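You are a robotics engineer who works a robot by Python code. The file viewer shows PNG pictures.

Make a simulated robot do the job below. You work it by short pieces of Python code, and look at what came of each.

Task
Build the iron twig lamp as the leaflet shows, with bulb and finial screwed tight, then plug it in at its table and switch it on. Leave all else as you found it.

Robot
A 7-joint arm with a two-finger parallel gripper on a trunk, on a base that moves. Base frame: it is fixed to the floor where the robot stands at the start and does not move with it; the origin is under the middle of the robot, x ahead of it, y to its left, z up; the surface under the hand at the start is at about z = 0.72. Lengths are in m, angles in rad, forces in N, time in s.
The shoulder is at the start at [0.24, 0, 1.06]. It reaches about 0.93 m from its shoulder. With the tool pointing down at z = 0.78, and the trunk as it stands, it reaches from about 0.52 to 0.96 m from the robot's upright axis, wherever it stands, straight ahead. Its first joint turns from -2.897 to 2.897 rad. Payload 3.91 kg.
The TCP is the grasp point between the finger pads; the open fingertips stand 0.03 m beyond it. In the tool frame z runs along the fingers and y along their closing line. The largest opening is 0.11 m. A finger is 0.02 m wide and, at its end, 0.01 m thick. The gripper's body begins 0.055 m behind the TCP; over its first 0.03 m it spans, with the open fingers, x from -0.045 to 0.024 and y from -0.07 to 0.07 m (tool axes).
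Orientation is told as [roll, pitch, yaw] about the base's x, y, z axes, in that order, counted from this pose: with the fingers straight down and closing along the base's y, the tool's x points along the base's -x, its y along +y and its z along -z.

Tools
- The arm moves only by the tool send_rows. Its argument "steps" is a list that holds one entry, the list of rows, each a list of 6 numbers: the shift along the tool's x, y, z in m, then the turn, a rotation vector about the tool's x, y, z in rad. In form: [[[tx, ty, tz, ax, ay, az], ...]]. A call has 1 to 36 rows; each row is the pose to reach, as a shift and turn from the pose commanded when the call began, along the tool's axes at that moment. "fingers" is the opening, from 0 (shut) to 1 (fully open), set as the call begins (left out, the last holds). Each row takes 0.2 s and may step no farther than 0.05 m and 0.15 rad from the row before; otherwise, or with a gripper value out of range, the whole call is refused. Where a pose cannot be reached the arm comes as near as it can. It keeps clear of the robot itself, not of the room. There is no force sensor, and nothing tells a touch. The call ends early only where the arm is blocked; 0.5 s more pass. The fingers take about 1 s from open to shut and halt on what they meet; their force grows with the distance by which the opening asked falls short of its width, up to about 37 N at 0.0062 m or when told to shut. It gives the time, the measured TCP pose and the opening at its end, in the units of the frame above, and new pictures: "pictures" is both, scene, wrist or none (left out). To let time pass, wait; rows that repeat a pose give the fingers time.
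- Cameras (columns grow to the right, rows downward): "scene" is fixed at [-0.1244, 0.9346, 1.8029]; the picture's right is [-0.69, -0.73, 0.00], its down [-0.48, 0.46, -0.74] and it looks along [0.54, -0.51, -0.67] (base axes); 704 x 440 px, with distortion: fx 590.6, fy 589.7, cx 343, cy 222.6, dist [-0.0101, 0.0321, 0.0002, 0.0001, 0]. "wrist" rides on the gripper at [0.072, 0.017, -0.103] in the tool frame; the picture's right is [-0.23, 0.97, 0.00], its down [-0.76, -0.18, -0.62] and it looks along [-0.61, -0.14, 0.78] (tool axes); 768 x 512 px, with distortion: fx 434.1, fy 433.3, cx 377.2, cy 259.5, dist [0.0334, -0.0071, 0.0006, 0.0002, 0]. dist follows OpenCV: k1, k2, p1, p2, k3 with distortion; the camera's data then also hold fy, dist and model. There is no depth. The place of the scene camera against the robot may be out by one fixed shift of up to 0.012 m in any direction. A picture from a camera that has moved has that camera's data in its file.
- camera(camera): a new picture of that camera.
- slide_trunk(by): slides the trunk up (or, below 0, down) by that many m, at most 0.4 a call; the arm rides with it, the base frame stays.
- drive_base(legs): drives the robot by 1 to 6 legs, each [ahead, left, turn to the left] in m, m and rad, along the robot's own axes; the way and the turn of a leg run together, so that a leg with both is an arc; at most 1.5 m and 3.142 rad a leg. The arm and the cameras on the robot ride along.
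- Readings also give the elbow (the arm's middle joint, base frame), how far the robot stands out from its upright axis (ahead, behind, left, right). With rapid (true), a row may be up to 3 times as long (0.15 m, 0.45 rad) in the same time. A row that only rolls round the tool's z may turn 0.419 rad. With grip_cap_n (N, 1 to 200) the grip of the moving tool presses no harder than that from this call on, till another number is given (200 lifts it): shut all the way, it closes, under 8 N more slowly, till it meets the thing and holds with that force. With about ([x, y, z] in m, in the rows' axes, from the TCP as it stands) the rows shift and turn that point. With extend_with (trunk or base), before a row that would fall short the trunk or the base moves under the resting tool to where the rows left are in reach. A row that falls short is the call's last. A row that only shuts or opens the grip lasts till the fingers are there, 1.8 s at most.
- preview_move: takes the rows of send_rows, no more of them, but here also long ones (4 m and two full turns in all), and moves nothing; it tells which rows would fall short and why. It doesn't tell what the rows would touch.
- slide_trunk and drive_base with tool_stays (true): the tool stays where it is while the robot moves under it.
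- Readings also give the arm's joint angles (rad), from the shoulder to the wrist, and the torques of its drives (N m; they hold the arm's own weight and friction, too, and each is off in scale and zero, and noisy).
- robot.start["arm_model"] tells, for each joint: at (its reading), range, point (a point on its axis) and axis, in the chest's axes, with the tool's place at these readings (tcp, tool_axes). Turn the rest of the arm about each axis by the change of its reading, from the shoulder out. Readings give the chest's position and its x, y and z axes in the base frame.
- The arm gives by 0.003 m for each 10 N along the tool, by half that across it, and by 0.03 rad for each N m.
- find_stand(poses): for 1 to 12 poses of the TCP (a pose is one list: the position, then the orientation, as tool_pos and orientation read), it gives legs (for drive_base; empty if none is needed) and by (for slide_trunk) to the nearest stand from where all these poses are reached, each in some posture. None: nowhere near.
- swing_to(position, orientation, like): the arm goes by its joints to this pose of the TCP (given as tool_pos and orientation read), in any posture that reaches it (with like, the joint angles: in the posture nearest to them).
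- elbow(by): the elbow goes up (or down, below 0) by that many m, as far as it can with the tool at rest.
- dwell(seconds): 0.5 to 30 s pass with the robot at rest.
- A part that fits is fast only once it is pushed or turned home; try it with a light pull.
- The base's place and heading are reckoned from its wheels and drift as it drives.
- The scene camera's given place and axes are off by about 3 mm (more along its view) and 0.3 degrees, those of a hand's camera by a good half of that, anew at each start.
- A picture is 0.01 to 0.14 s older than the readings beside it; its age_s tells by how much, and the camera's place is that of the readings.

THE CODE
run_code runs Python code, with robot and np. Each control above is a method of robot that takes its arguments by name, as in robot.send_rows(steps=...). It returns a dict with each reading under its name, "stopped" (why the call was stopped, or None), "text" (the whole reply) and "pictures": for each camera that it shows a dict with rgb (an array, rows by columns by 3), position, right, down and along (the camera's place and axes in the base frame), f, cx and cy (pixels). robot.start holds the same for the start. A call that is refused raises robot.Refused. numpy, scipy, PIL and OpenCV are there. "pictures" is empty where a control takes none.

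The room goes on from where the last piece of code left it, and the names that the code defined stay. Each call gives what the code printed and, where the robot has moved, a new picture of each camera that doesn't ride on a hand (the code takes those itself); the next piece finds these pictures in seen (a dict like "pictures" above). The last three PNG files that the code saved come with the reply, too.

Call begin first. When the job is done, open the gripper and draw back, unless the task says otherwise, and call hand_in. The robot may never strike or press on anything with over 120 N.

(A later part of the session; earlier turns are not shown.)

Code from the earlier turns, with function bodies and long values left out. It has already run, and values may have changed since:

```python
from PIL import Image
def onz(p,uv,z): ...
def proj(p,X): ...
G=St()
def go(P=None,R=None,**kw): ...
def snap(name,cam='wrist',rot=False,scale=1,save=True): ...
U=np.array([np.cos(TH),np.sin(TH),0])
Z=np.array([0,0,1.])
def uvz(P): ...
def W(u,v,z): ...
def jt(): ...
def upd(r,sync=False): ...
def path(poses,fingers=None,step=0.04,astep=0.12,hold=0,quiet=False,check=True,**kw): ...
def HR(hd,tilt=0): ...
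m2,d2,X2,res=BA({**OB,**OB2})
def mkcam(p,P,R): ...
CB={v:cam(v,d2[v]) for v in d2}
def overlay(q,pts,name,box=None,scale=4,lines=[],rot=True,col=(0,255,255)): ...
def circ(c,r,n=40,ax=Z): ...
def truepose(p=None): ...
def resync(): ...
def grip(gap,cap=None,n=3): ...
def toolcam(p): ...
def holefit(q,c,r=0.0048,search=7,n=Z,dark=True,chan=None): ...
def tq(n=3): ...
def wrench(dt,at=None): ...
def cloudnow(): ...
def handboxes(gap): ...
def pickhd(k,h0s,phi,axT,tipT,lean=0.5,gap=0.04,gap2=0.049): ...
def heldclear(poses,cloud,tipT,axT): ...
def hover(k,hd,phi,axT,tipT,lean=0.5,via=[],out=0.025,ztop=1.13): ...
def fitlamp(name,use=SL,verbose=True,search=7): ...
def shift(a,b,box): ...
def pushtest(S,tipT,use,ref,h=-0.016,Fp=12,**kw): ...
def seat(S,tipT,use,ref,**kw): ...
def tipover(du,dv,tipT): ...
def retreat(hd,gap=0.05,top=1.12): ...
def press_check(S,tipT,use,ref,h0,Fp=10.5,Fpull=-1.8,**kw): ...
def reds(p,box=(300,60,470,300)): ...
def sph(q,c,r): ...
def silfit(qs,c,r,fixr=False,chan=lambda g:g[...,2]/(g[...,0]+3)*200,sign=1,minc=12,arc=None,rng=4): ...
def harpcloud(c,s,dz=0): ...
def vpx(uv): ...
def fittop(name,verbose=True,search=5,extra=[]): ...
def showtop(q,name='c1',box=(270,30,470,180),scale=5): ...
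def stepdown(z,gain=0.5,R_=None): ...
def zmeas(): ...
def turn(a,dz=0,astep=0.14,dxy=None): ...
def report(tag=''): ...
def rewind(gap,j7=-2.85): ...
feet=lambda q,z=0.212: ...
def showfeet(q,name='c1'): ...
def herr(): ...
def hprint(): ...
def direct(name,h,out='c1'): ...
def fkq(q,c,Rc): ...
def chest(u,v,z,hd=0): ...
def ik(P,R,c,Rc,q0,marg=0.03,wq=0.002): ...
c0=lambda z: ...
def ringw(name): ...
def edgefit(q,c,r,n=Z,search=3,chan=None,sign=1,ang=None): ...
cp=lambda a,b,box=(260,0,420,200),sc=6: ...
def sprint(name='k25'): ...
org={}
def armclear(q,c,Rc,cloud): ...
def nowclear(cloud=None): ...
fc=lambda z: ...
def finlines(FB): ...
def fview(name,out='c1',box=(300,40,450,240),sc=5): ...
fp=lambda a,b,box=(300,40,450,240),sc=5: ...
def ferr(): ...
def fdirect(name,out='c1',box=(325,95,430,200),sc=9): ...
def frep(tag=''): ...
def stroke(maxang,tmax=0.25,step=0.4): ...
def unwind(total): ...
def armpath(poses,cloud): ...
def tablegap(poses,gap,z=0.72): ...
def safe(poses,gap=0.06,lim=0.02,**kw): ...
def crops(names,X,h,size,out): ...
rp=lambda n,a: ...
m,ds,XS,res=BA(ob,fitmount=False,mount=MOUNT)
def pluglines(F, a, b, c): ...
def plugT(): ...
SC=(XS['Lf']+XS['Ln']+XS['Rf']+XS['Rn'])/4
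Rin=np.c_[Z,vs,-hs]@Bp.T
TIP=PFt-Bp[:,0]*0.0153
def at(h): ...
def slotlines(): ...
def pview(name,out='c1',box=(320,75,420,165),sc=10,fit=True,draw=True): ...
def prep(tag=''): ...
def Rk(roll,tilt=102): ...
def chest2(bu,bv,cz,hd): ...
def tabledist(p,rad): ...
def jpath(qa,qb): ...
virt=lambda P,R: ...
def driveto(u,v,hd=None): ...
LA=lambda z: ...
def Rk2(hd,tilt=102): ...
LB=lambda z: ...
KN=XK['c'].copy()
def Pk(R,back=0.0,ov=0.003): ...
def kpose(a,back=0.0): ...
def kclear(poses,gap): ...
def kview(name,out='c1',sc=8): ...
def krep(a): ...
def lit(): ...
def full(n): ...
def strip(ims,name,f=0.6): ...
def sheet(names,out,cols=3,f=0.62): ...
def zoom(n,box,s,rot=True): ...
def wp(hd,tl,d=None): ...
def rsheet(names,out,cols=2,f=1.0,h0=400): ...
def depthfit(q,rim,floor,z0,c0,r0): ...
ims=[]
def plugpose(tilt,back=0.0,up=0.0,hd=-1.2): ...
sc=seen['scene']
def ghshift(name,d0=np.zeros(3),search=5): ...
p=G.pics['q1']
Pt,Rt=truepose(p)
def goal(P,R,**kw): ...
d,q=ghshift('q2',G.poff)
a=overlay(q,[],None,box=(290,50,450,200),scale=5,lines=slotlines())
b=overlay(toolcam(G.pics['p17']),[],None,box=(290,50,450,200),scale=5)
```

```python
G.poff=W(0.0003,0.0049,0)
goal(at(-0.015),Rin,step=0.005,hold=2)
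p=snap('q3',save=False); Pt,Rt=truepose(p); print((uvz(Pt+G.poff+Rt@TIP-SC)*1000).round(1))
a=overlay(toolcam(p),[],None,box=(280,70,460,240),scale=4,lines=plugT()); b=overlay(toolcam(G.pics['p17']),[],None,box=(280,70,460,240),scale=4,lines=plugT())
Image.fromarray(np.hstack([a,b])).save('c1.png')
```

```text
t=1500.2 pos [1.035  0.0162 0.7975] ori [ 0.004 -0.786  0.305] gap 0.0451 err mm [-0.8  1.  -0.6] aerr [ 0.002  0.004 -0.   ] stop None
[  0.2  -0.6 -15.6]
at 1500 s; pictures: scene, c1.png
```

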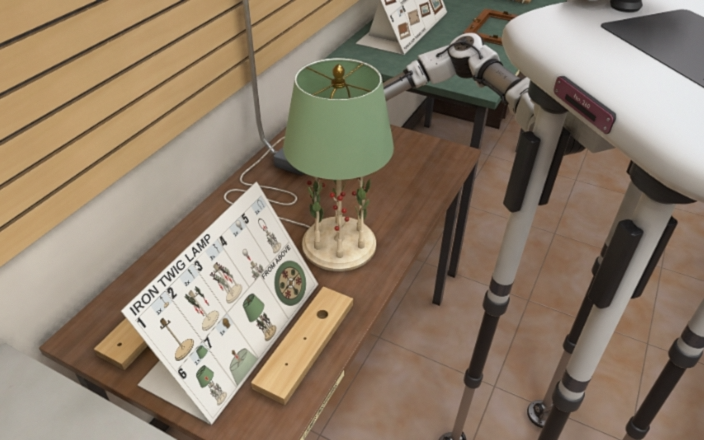

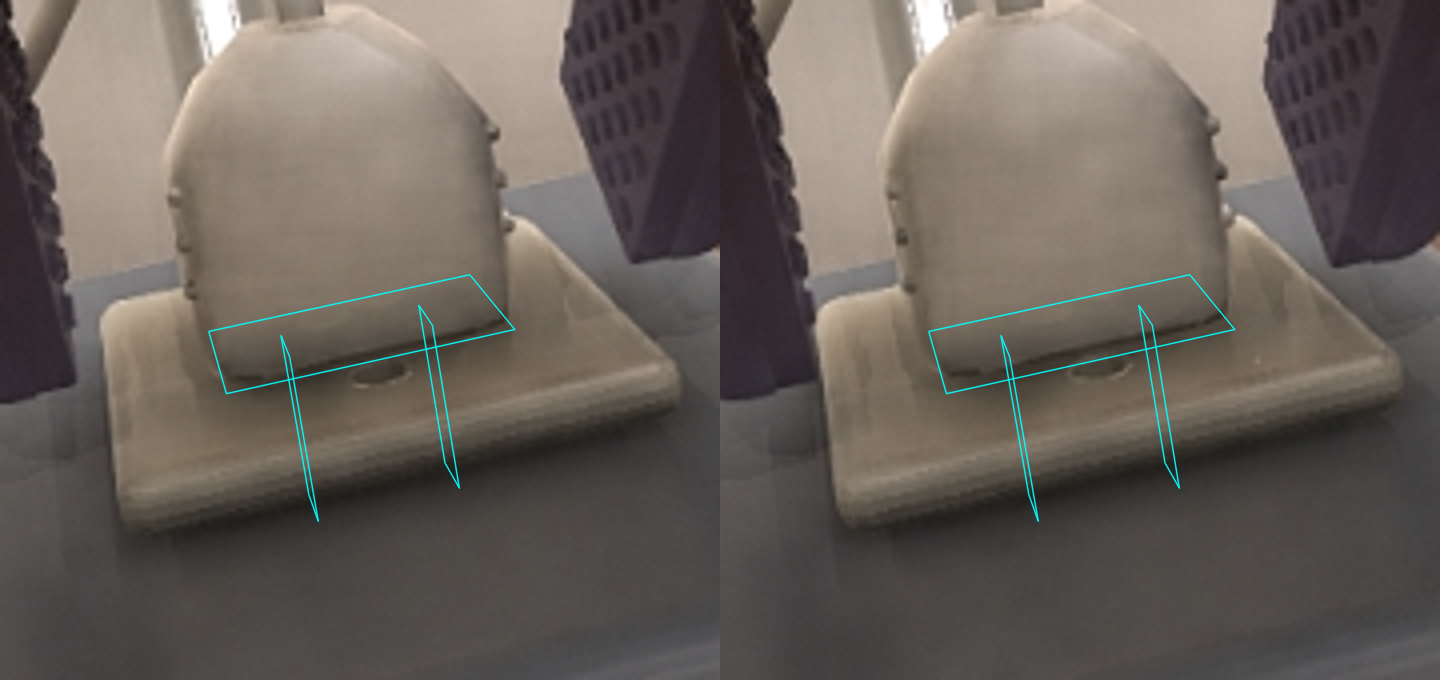

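```python
go(G.P+Z*0.001,quiet=True,hold=2); G.t0=tq(4)
grip(0.0,cap=200,n=6)
def prep2(tag='',pic=None):
    F=wrench(tq(2)-G.t0); p=snap('tmp',save=False); Pt,Rt=truepose(p)
    print(tag,'cmd h %.1f'%(((G.P+G.R@TIP)-SC)[2]*1000),'tip',(uvz(Pt+G.poff+Rt@TIP-SC)*1000).round(1),'F',F,'gap',G.r['finger_gap'])
    ims.append(overlay(toolcam(p),[],None,box=(305,110,425,190),scale=4)); return F
ims=[]; prep2('grip')
for i in range(8):
    go(G.P-Z*0.0015,quiet=True,hold=1); F=prep2('push')
    if F[2]>36: break
def grid(ims,name,cols=3):
    ims=list(ims)+[ims[0]*0]*(-len(ims)%cols); Image.fromarray(np.vstack([np.hstack(ims[i:i+cols]) for i in range(0,len(ims),cols)])).save(name+'.png')
grid(ims,'c1')
```

```text
gap asked 0.0 got 0.0255 None
grip cmd h -13.9 tip [  0.5   0.2 -14.1] F [ 2.8  -2.   -1.03  0.08  0.27  0.08] gap 0.0255
push cmd h -15.4 tip [  0.6   0.2 -14.1] F [ 3.05 -1.51  4.22  0.06  0.74  0.07] gap 0.0255
push cmd h -16.9 tip [  0.3  -0.5 -14.1] F [ 3.27 -1.41  6.42  0.05  0.79  0.01] gap 0.0255
push cmd h -18.4 tip [  0.5  -1.2 -13.7] F [ 3.48 -1.55 10.8   0.11  1.19  0.04] gap 0.0255
push cmd h -19.9 tip [  0.6  -0.9 -14.3] F [ 4.26 -1.59 14.88  0.09  1.6   0.05] gap 0.0255
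push cmd h -21.4 tip [  1.   -1.  -14.5] F [ 2.82 -1.49 17.25  0.11  1.64  0.06] gap 0.0255
push cmd h -22.9 tip [  0.6   0.  -14.4] F [ 3.42 -1.39 18.96  0.08  1.81  0.01] gap 0.0255
push cmd h -24.4 tip [  0.5  -1.2 -14.4] F [ 2.13 -1.46 22.61  0.13  1.88  0.04] gap 0.0255
push cmd h -25.9 tip [  1.1  -0.4 -14.4] F [ 1.9  -1.43 26.55  0.12  2.14  0.01] gap 0.0255
at 1513 s; pictures: scene, c1.png
```

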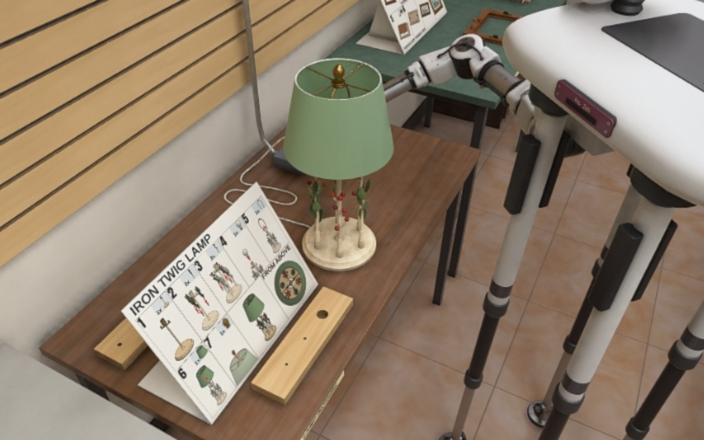

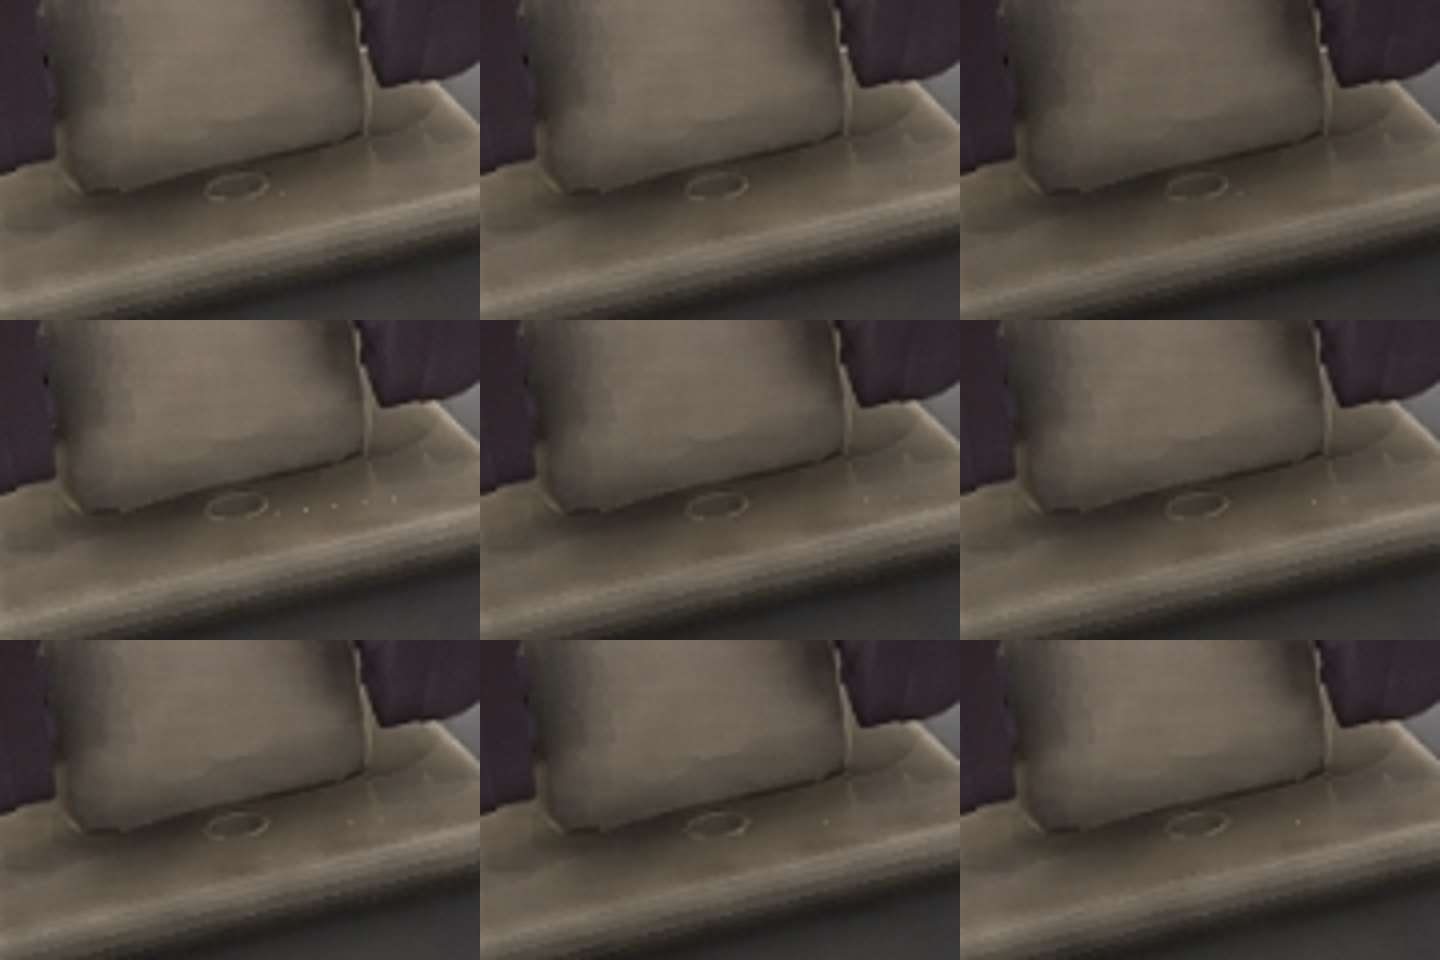

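```python
ims=[]
for i in range(3):
    go(G.P-Z*0.0015,quiet=True,hold=1); F=prep2('push')
    if F[2]>36: break
hnow=((G.P+G.R@TIP)-SC)[2]
go(G.P+Z*(-0.0145-hnow),step=0.003,quiet=True,hold=1); prep2('ease')
z0=truepose()[0][2]
for i in range(8):
    go(G.P+Z*0.001,quiet=True,hold=1); F=prep2('pull')
    if truepose()[0][2]-z0>0.0025: break
grid(ims,'c1')
```

```text
push cmd h -27.4 tip [  0.9  -0.9 -14.6] F [ 1.93 -1.4  28.68  0.1   2.26  0.03] gap 0.0255
push cmd h -28.9 tip [  1.4  -0.1 -14.6] F [ 1.13 -1.72 30.66  0.15  2.29  0.03] gap 0.0255
push cmd h -30.4 tip [  1.1  -0.1 -14.6] F [ 1.51 -1.81 34.89  0.16  2.72  0.08] gap 0.0255
ease cmd h -14.5 tip [  1.2  -0.7 -14.5] F [ 0.73 -0.24  3.44  0.02  0.14 -0.05] gap 0.0255
pull cmd h -13.5 tip [  1.1  -0.7 -14.5] F [ 1.62 -0.02  2.07  0.02  0.44  0.08] gap 0.0255
pull cmd h -12.5 tip [  0.3  -0.4 -15. ] F [-2.11  0.54 -5.59 -0.03 -0.78 -0.09] gap 0.0255
pull cmd h -11.5 tip [  0.6  -0.2 -15.6] F [-3.62  0.76 -9.23 -0.07 -1.09 -0.1 ] gap 0.0255
pull cmd h -10.5 tip [  0.5  -0.6 -14.4] F [ -4.19   0.8  -11.92  -0.07  -1.17  -0.07] gap 0.0255
pull cmd h -9.5 tip [ -0.7  -1.5 -10.2] F [-2.11  0.18 -7.27 -0.   -0.72 -0.01] gap 0.0255
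at 1526 s; pictures: scene, c1.png
```

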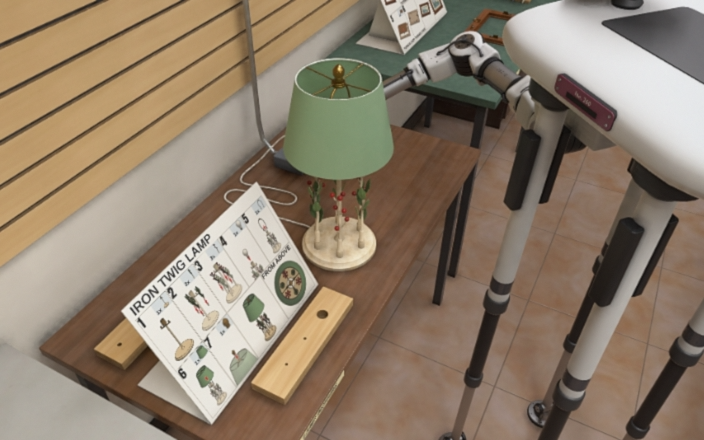

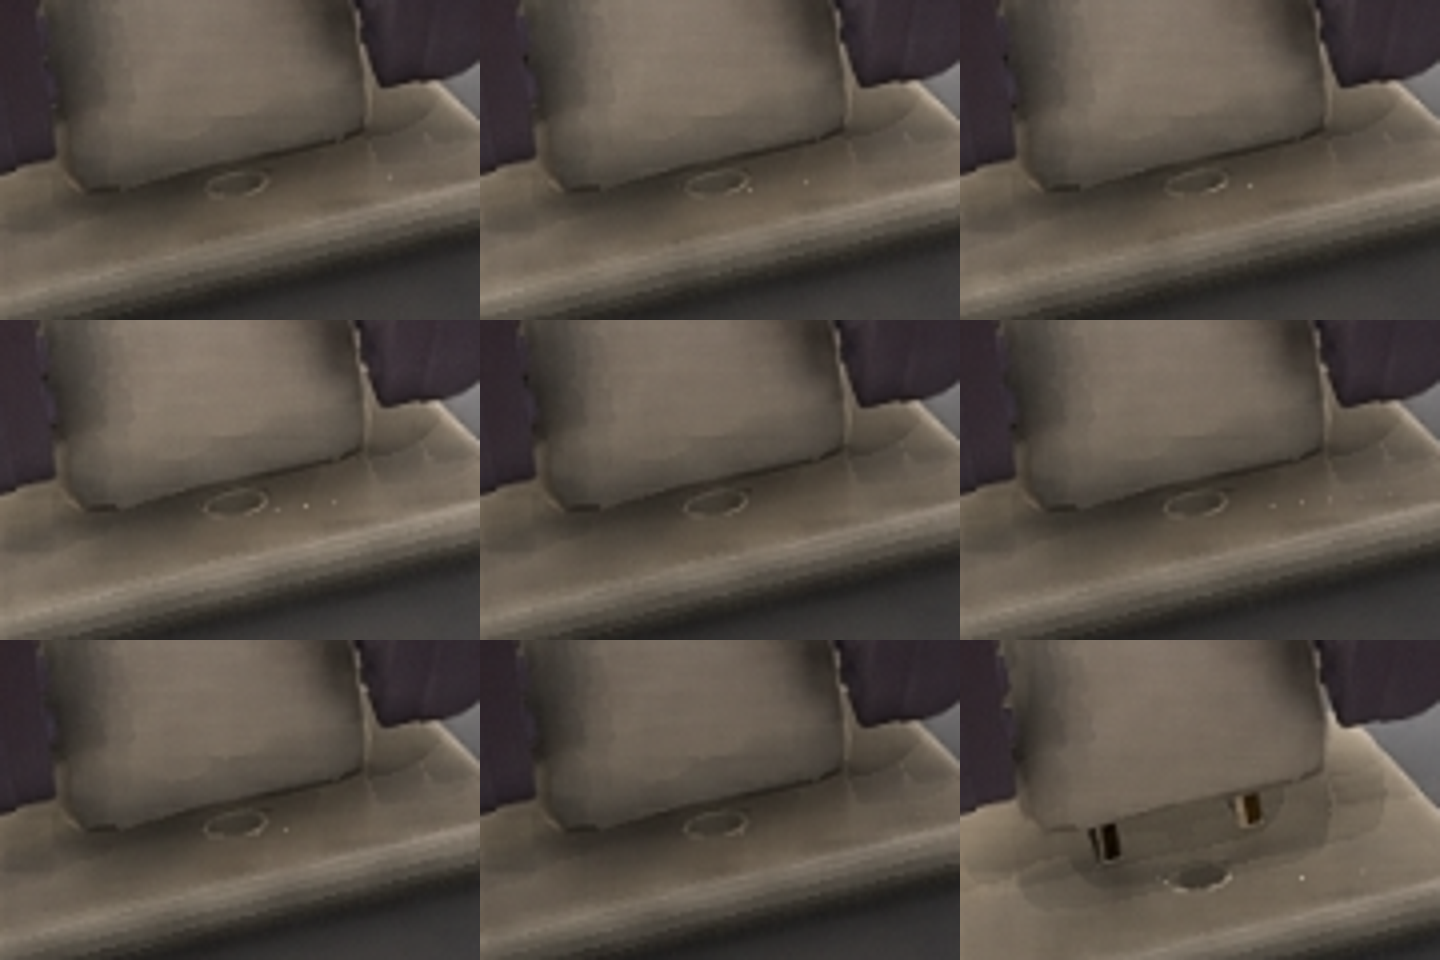

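```python
ims=[]
for i in range(9):
    go(G.P-Z*0.001,quiet=True,hold=1); F=prep2('in')
for i in range(4):
    go(G.P-Z*0.003,step=0.0015,quiet=True,hold=1); F=prep2('push')
    if F[2]>36: break
grid(ims[:9],'c1')
```

```text
in cmd h -10.5 tip [  0.   -1.1 -12. ] F [ 2.03 -0.22 -1.7   0.03  0.05  0.02] gap 0.0255
in cmd h -11.5 tip [  0.5  -0.8 -12.6] F [ 2.01 -0.19 -1.22  0.03  0.12  0.02] gap 0.0255
in cmd h -12.5 tip [  0.2   0.1 -13.9] F [ 2.29 -0.4  -1.37  0.06  0.18  0.08] gap 0.0255
in cmd h -13.5 tip [  0.9  -0.8 -14.7] F [3.08 0.31 2.07 0.01 0.46 0.02] gap 0.0255
in cmd h -14.5 tip [  0.9  -0.7 -14.7] F [3.26 0.03 3.63 0.03 0.61 0.05] gap 0.0255
in cmd h -15.5 tip [  1.   -0.8 -14.7] F [ 3.63  0.12  5.45 -0.01  0.67 -0.04] gap 0.0255
in cmd h -16.5 tip [  1.   -0.4 -14.1] F [ 4.38 -0.08  7.75  0.06  1.2   0.07] gap 0.0255
in cmd h -17.5 tip [  0.9  -0.7 -14.7] F [ 2.88 -0.25 10.14  0.08  1.18  0.08] gap 0.0255
in cmd h -18.5 tip [  1.5  -1.1 -14.5] F [ 3.14 -0.28 11.8   0.1   1.24  0.07] gap 0.0255
push cmd h -21.5 tip [  0.9  -1.  -14.8] F [ 3.95 -0.38 17.48  0.11  1.77  0.07] gap 0.0255
push cmd h -24.5 tip [  1.   -0.3 -15.5] F [ 2.71 -0.22 21.52  0.09  1.9   0.04] gap 0.0255
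push cmd h -27.5 tip [  1.5  -0.7 -14.4] F [ 4.87 -0.08 30.19  0.1   2.5   0.  ] gap 0.0255
push cmd h -30.5 tip [  2.6  -0.2 -14.4] F [ 5.62 -0.52 36.24  0.14  3.02  0.02] gap 0.0255
at 1541 s; pictures: scene, c1.png
```

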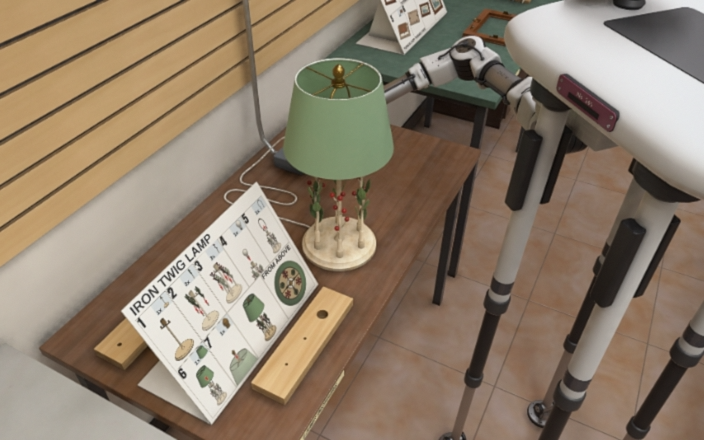

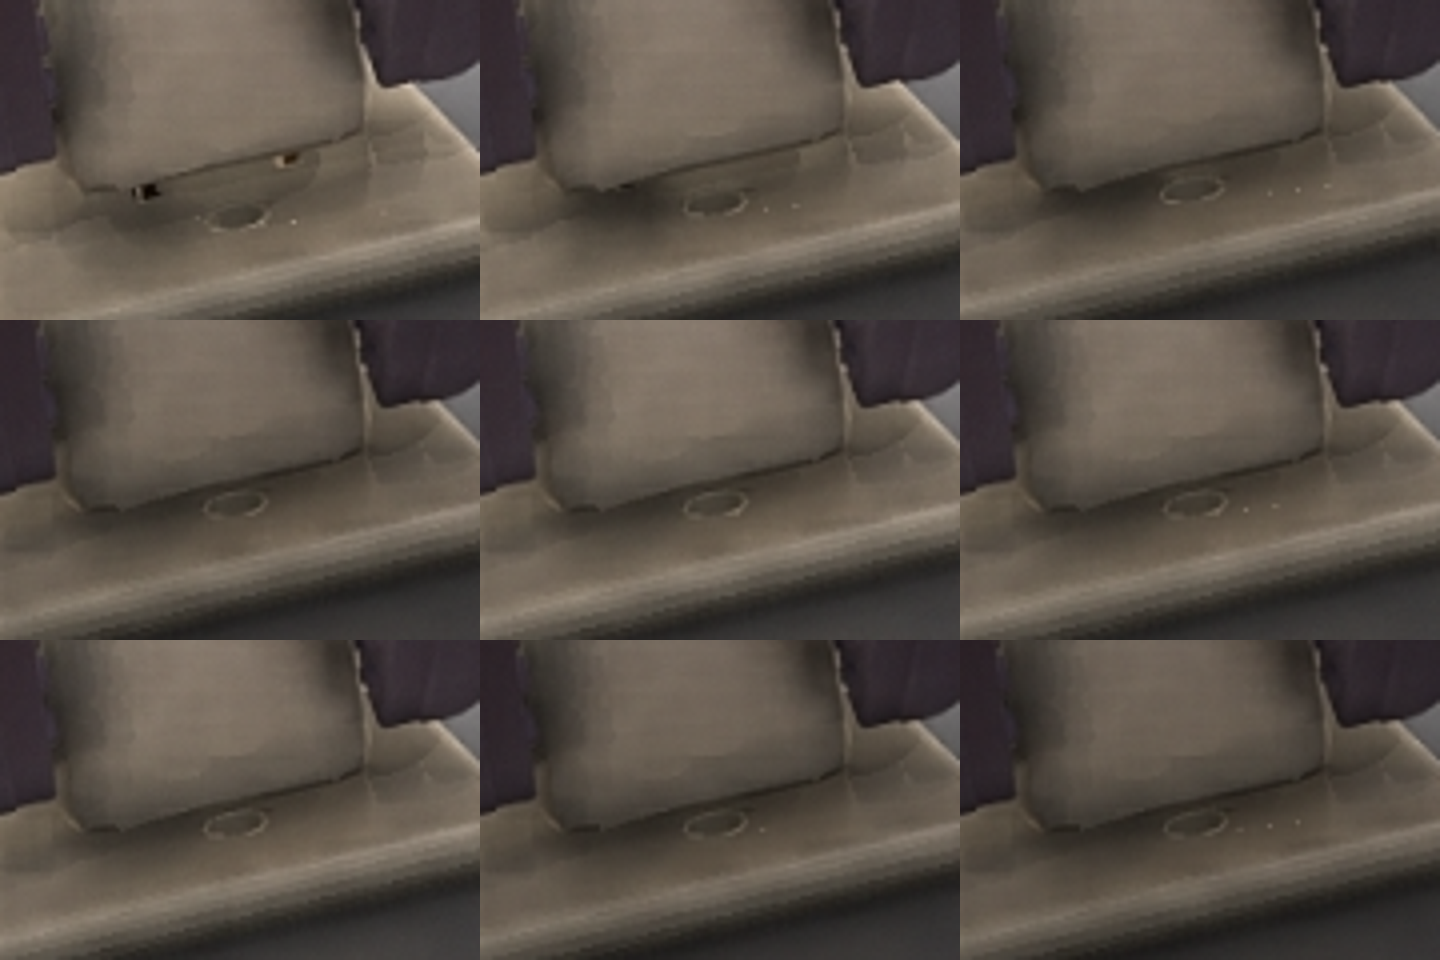

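```python
ims=[]
hnow=((G.P+G.R@TIP)-SC)[2]
go(G.P+Z*(-0.0155-hnow),step=0.003,quiet=True,hold=1); prep2('ease')
grip(0.045,n=5); go(G.P+Z*0.003,quiet=True,hold=1)
safe([(G.P-G.R[:,2]*0.04,G.R)],gap=0.045,step=0.01,quiet=True); snap('q4',save=False)
for P_,R_ in [(W(0.90,-0.42,0.93),HR(-1.2,52)),(W(0.85,-0.52,1.02),HR(0,65)),(W(0.72,-0.62,1.10),HR(0,80)),(W(0.589,-0.716,1.116),HR(0,90))]:
    safe([(P_,R_)],gap=0.045,step=0.025,astep=0.08,quiet=True); jt()
overlay(toolcam(G.pics['q4']),[],'c1',box=(280,20,460,200),scale=4);
```

```text
ease cmd h -15.5 tip [  2.    0.1 -15.1] F [-0.77  0.92  4.23 -0.04 -0.07 -0.11] gap 0.026
gap asked 0.045 got 0.0449 None
hand 0.084->0.084 arm 0.093->0.093 table [0.1093 0.1448 0.0594 0.0594 0.0751 0.1154]
hand 0.088->0.177 arm 0.100->0.167 table [0.1364 0.1721 0.0869 0.0869 0.1015 0.1419]
q [ 0.466  1.895 -1.895  1.888  0.846 -0.583  1.274] elbow uvz [ 0.4391 -0.5724  1.1883] roll room [3.142, -4.712]
hand 0.184->0.277 arm 0.189->0.281 table [0.2301 0.2695 0.1899 0.1899 0.1854 0.2266]
q [ 0.817  1.932 -1.756  1.965  0.749 -0.342  1.216] elbow uvz [ 0.3252 -0.6009  1.2052] roll room [3.142, -5.061]
hand 0.282->0.383 arm 0.293->0.293 table [0.3049 0.3495 0.2828 0.2828 0.2445 0.2855]
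q [ 1.302  1.866 -1.604  2.073  0.691 -0.016  1.129] elbow uvz [ 0.1572 -0.5877  1.1841] roll room [2.793, -5.061]
hand 0.390->0.504 arm 0.293->0.293 table [0.3663 0.4139 0.3662 0.3662 0.2909 0.326 ]
q [ 1.593  1.822 -1.655  1.95   0.578  0.438  1.162] elbow uvz [ 0.0683 -0.5424  1.1681] roll room [0.698, -5.585]
at 1554 s; pictures: scene, c1.png
```

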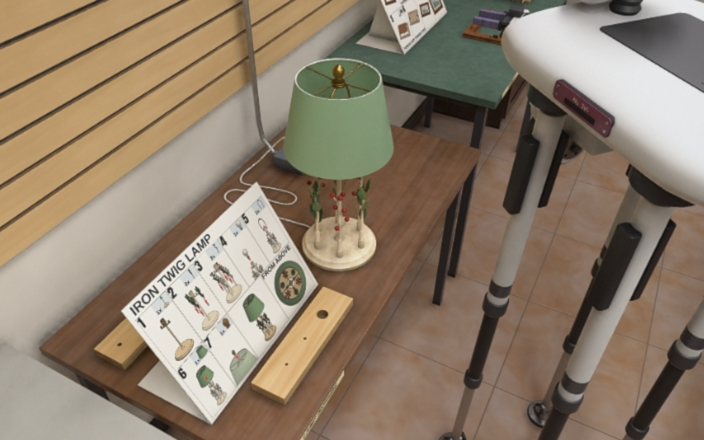

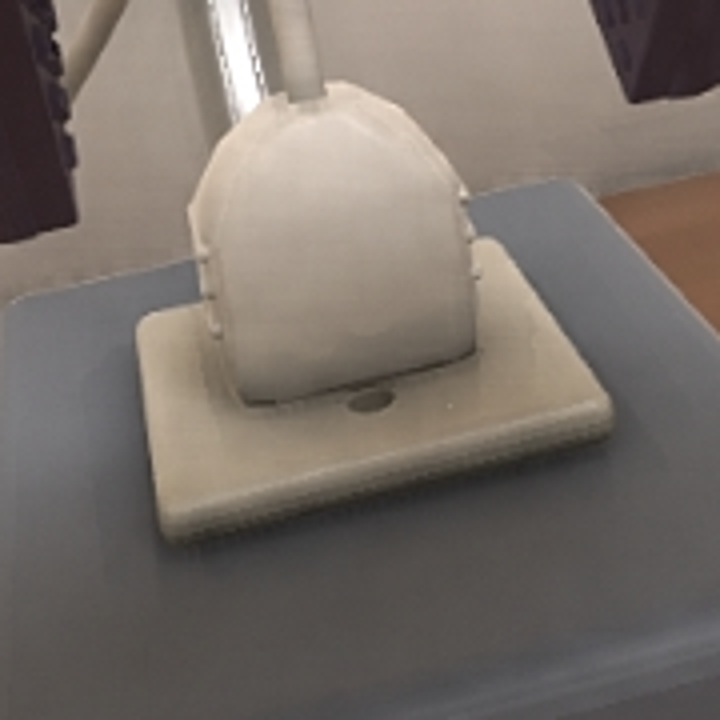

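```python
driveto(0.04,0.1); driveto(0.02,0.352)
upd(robot.slide_trunk(by=float(0.96-G.r['chest position'][2]))); resync(); print(G.r['chest position'],uvz(G.P)); jt()
grip(0.04)
safe([(Pk(Rk(0),0.135),Rk(0))],gap=0.04,step=0.02,quiet=True); jt()
safe([(Pk(Rk(0),0.075),Rk(0))],gap=0.04,step=0.015,hold=2); jt()
kview('x0');
```

```text
base [0.038 0.104 0.   ] -42.3 None TCP [ 0.517 -0.509  1.116] elbow [-0.   -0.33  1.17]
base [0.023 0.351 0.   ] -41.8 None TCP [ 0.502 -0.26   1.115] elbow [-0.02 -0.08  1.17]
[0.032, 0.285, 0.9618] [ 0.5007 -0.2595  0.9953]
q [ 1.593  1.819 -1.655  1.951  0.574  0.435  1.164] elbow uvz [-0.0199 -0.0868  1.0483] roll room None
gap asked 0.04 got 0.0397 None
hand 0.052->0.052 arm 0.221->0.221 table [0.2407 0.2874 0.2629 0.2629 0.1533 0.1865]
q [ 1.651  1.274 -1.48   2.546  0.513 -0.159  0.932] elbow uvz [-0.0316 -0.0699  0.8581] roll room [3.142, -4.538]
hand 0.012->0.013 arm 0.164->0.164 table [0.2407 0.2874 0.2629 0.2629 0.1533 0.1865]
Traceback (most recent call last):
  File "code243", line 5, in <module>
    safe([(Pk(Rk(0),0.075),Rk(0))],gap=0.04,step=0.015,hold=2); jt()
    ~~~~^^^^^^^^^^^^^^^^^^^^^^^^^^^^^^^^^^^^^^^^^^^^^^^^^^^^^^
  File "code170", line 19, in safe
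    if min(a.min(),b.min())<min(lim,now-0.001) or tg.min()<0.001: raise Short('too close')
                                                                  ^^^^^^^^^^^^^^^^^^^^^^^^
Short: too close
at 1565 s; pictures: scene
```

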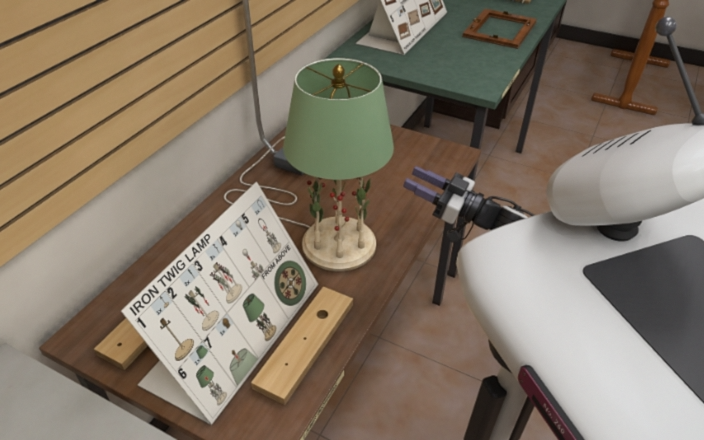

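```python
def knobfit(name,d0=None,search=10,out='c1'):
    d0=G.kd if d0 is None else d0
    p=snap(name,save=False); Pt,Rt=truepose(p); q=mkcam(p,Pt+d0,Rt); CB[name]=q
    u=proj(q,[KN])[0].round().astype(int); org[name]=(u[0]-70,u[1]-70,u[0]+70,u[1]+70); org[name+'_s']=7
    LA=lambda z:W(0.7197,-0.060,z)
    return overlay(q,[KN],out,box=org[name],scale=7,lines=[circ(KN,0.008,33,U),circ(LA(1.0435),0.0185),circ(LA(1.032),0.1255,145),circ(X2['cL'],0.0055),circ(X2['cR'],0.0055)])
G.kd=np.zeros(3); knobfit('x0');
```

```text
at 1565 s; pictures: c1.png
```

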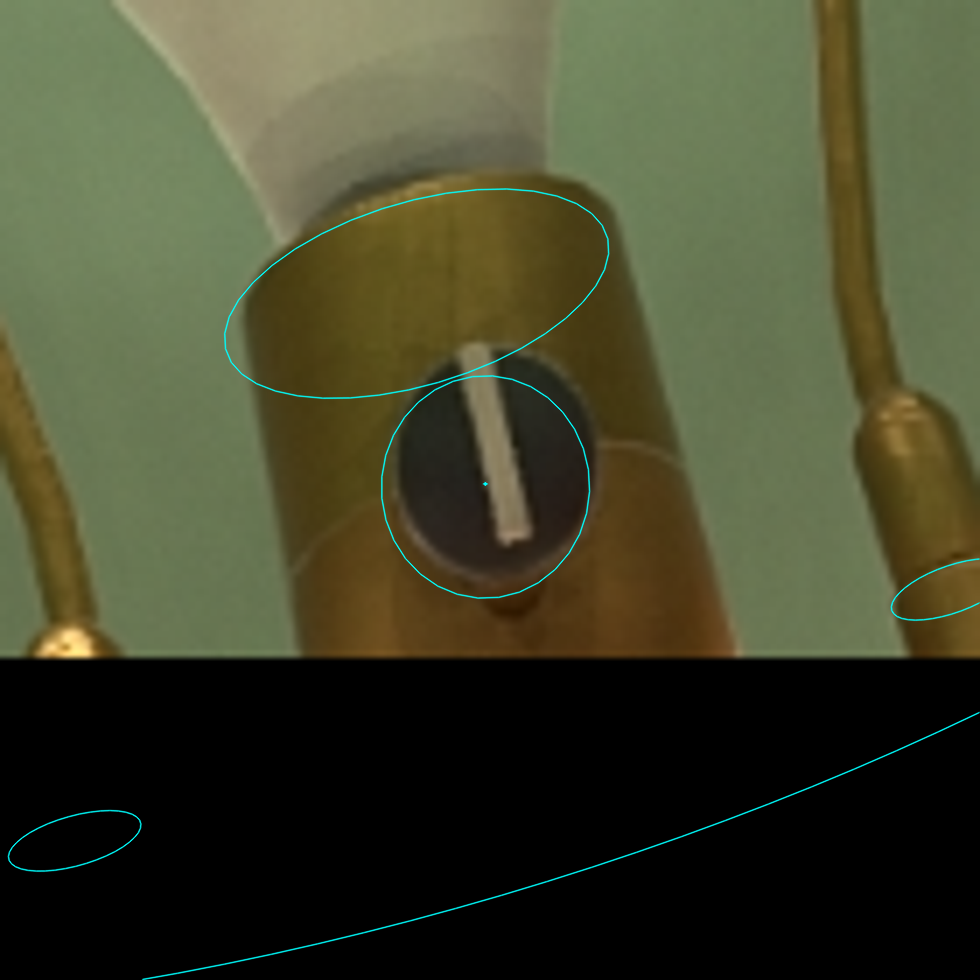

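```python
safe([(Pk(Rk(0),0.075),Rk(0))],gap=0.04,lim=0.008,step=0.015,hold=2); a=knobfit('x1',out=None)
safe([(Pk(Rk(0),0.04),Rk(0))],gap=0.04,lim=0.008,step=0.012,hold=2); b=knobfit('x2',out=None); jt()
Image.fromarray(np.hstack([a[:,100:880],b[:,100:880]])).save('c1.png')
```

```text
hand 0.012->0.013 arm 0.164->0.164 table [0.2407 0.2874 0.2629 0.2629 0.1533 0.1865]
t=1566.4 pos [0.5659 0.1296 1.0029] ori [ 3.14  -1.363 -2.811] gap 0.0397 err mm [ 0.3 -0.7 -1.2] aerr [-0.     0.002  0.   ] stop None
hand 0.015->0.020 arm 0.131->0.131 table [0.2407 0.2874 0.2629 0.2629 0.1533 0.1865]
t=1567.6 pos [0.5969 0.1408 1.0016] ori [ 3.139 -1.361 -2.809] gap 0.0397 err mm [-1.8 -0.8 -2.5] aerr [ 0.001 -0.     0.001] stop None
q [ 1.29   1.155 -1.403  2.386  0.408 -0.337  0.895] elbow uvz [ 0.0803 -0.1199  0.8247] roll room [3.142, -3.84]
at 1568 s; pictures: scene, c1.png
```

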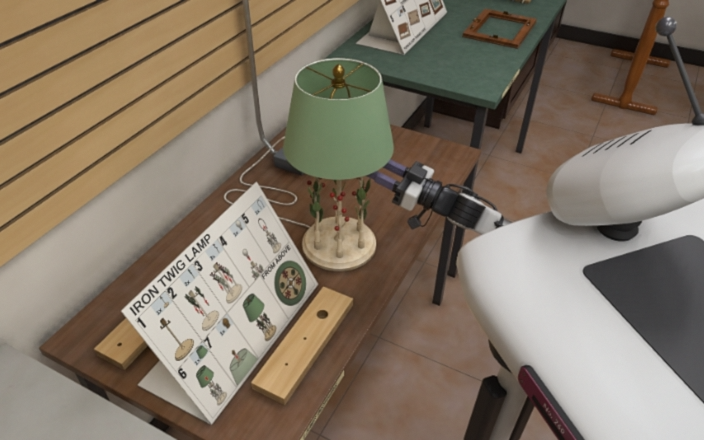

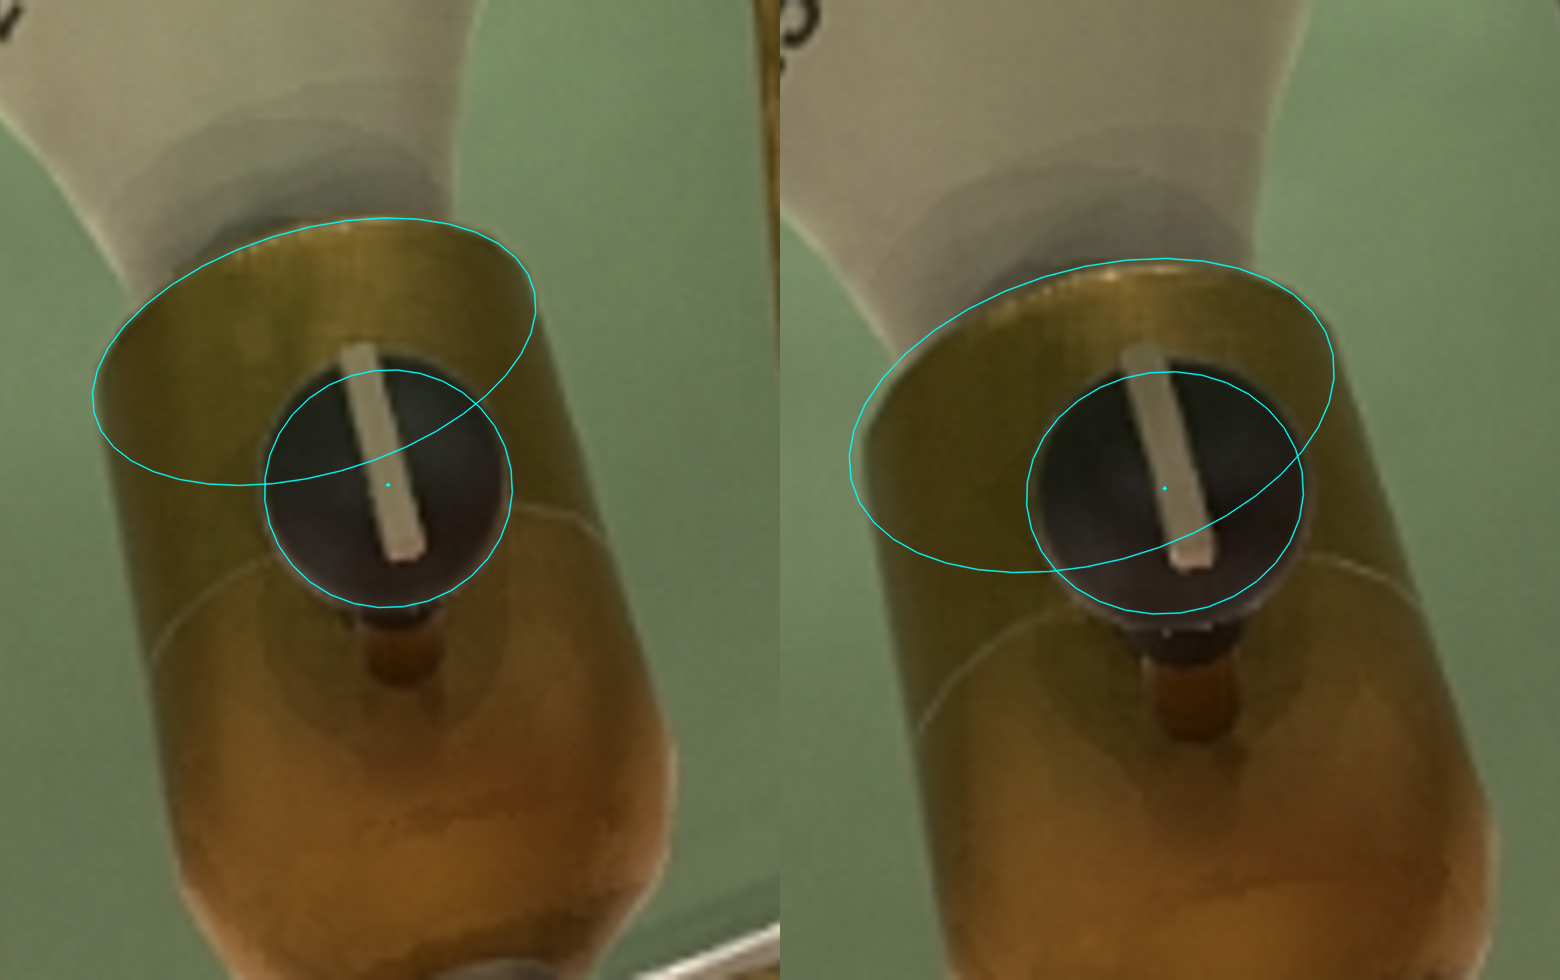

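```python
grip(0.028)
ps=[kpose(0,0.025),kpose(-35,0.02),kpose(-35,0.012)]; print(kclear(ps,0.028))
path(ps,step=0.008,astep=0.08,hold=2)
path([kpose(-35)],step=0.004,hold=2); p=snap('x3',save=False); Pt,Rt=truepose(p); print((uvz(Pt+Rt@np.array([0,0.0007,0.027])-KN)*1000).round(1))
Image.fromarray(np.hstack([overlay(toolcam(G.pics[n]),[[0,0.0007,0.027]],None,box=(310,110,450,230),scale=5,lines=[circ(np.array([0,0.0007,0.027]),0.008,33,G.R.T@U)]) for n in ('x3','w6')])).save('c1.png')
```

```text
gap asked 0.028 got 0.0279 None
(np.float64(14.4), np.float64(17.5))
t=1571.7 pos [0.6279 0.1443 1.0015] ori [-2.026 -0.881  2.466] gap 0.0279 err mm [-0.6 -1.4 -1. ] aerr [0.002 0.002 0.   ] stop None
t=1572.9 pos [0.6401 0.1488 1.0012] ori [-2.026 -0.881  2.466] gap 0.0279 err mm [ 0.3 -0.7 -1.3] aerr [0.002 0.002 0.   ] stop None
[ 2.  -2.1 -1.9]
at 1573 s; pictures: scene, c1.png
```

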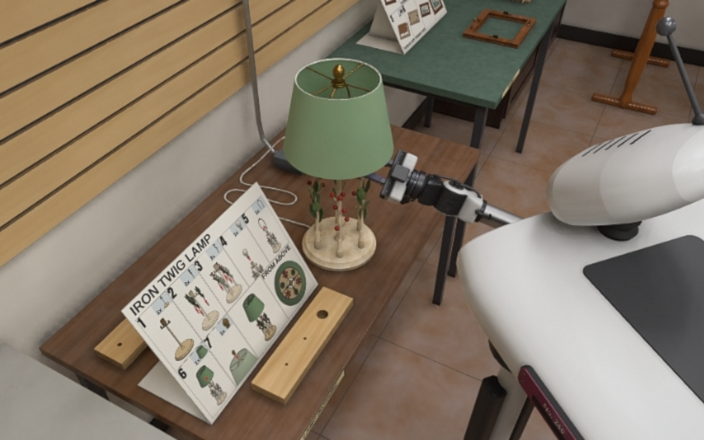

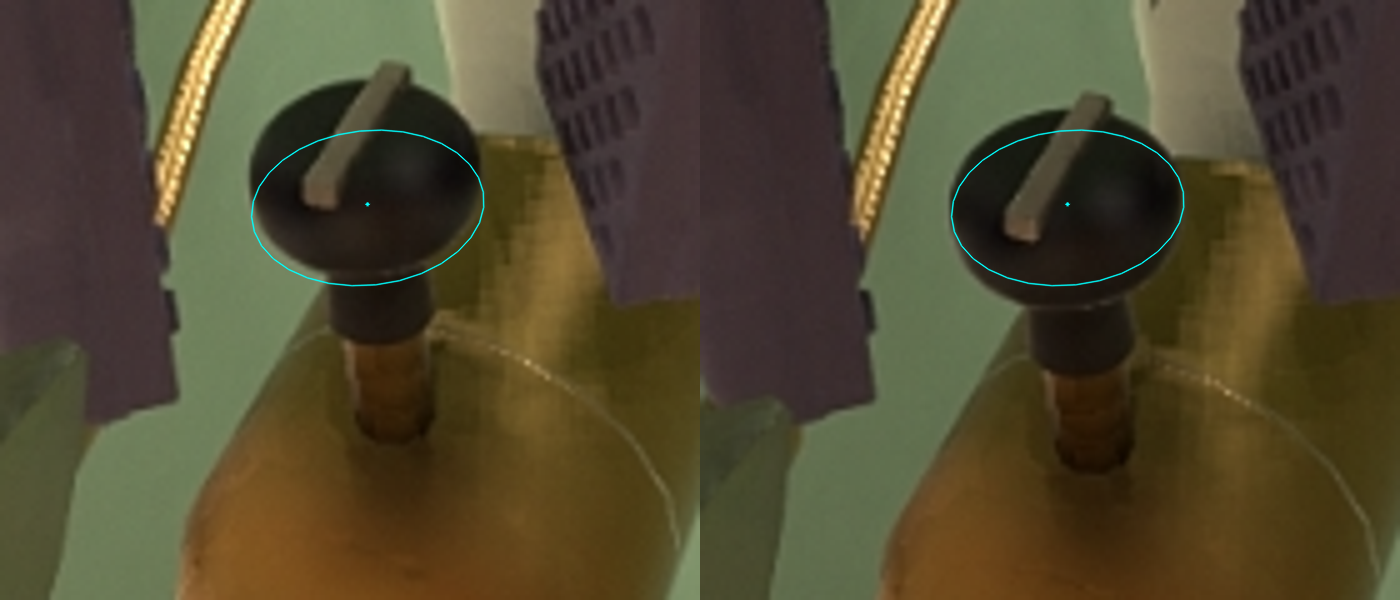

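```python
G.t0=tq(3); grip(0.0,cap=22,n=5); ims=[]
krep(-35)
for a in (-15,5,20,35):
    path([kpose(a)],astep=0.06,hold=1,quiet=True); F=krep(a)
    if np.abs(F[:3]).max()>14: break
print(lit()); grip(0.026,n=4)
path([kpose(a) for a in (20,5,-10)],astep=0.08,hold=2,quiet=True); G.t0=tq(2); grip(0.0,cap=22,n=5)
for a in (0,10,17):
    path([kpose(a)],astep=0.06,hold=1,quiet=True); F=krep(a); print(lit())
grid(ims,'c1',3); snap('x4',rot=True,scale=1.5);
```

```text
gap asked 0.0 got 0.0153 None
-35 F [ 0.13 -0.53  0.62 -0.04  0.1   0.04] mid [ 1.7 -2.5 -1.5] gap 0.0153 [0.112 0.005 0.614]
-15 F [ 3.11 -3.44  4.07 -0.48  1.22  0.92] mid [ 1.7 -1.6 -1.5] gap 0.0153 [ 0.211 -0.148  0.717]
5 F [ 5.25 -4.51  9.7  -0.59  2.34  1.58] mid [ 1.3 -0.5 -2. ] gap 0.0153 [ 0.283 -0.333  0.834]
20 F [ 7.56 -3.46 14.46 -0.21  3.05  1.58] mid [ 1.2  0.2 -1.7] gap 0.0153 [ 0.298 -0.492  0.963]
(array([111. , 129.6,  97.4]), array([80.9, 93.8, 65.2]))
gap asked 0.026 got 0.0262 None
gap asked 0.0 got 0.0153 None
0 F [-1.57  2.41  0.36  0.05  0.33 -0.16] mid [ 2.  -0.5 -1.3] gap 0.0153 [ 0.278 -0.288  0.791]
(array([111.1, 129.6,  97.5]), array([80.9, 93.8, 65.2]))
10 F [ 1.75  1.33  4.37 -0.04  0.98  0.23] mid [ 1.2 -1.1 -2. ] gap 0.0153 [ 0.295 -0.391  0.88 ]
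(array([111.2, 129.8,  97.6]), array([81. , 94. , 65.2]))
17 F [0.84 3.   5.31 0.05 1.34 0.21] mid [ 1.5 -0.8 -0.8] gap 0.0153 [ 0.307 -0.457  0.93 ]
(array([111.2, 129.7,  97.5]), array([81.1, 93.8, 65.2]))
at 1593 s; pictures: scene, c1.png, x4.png
```

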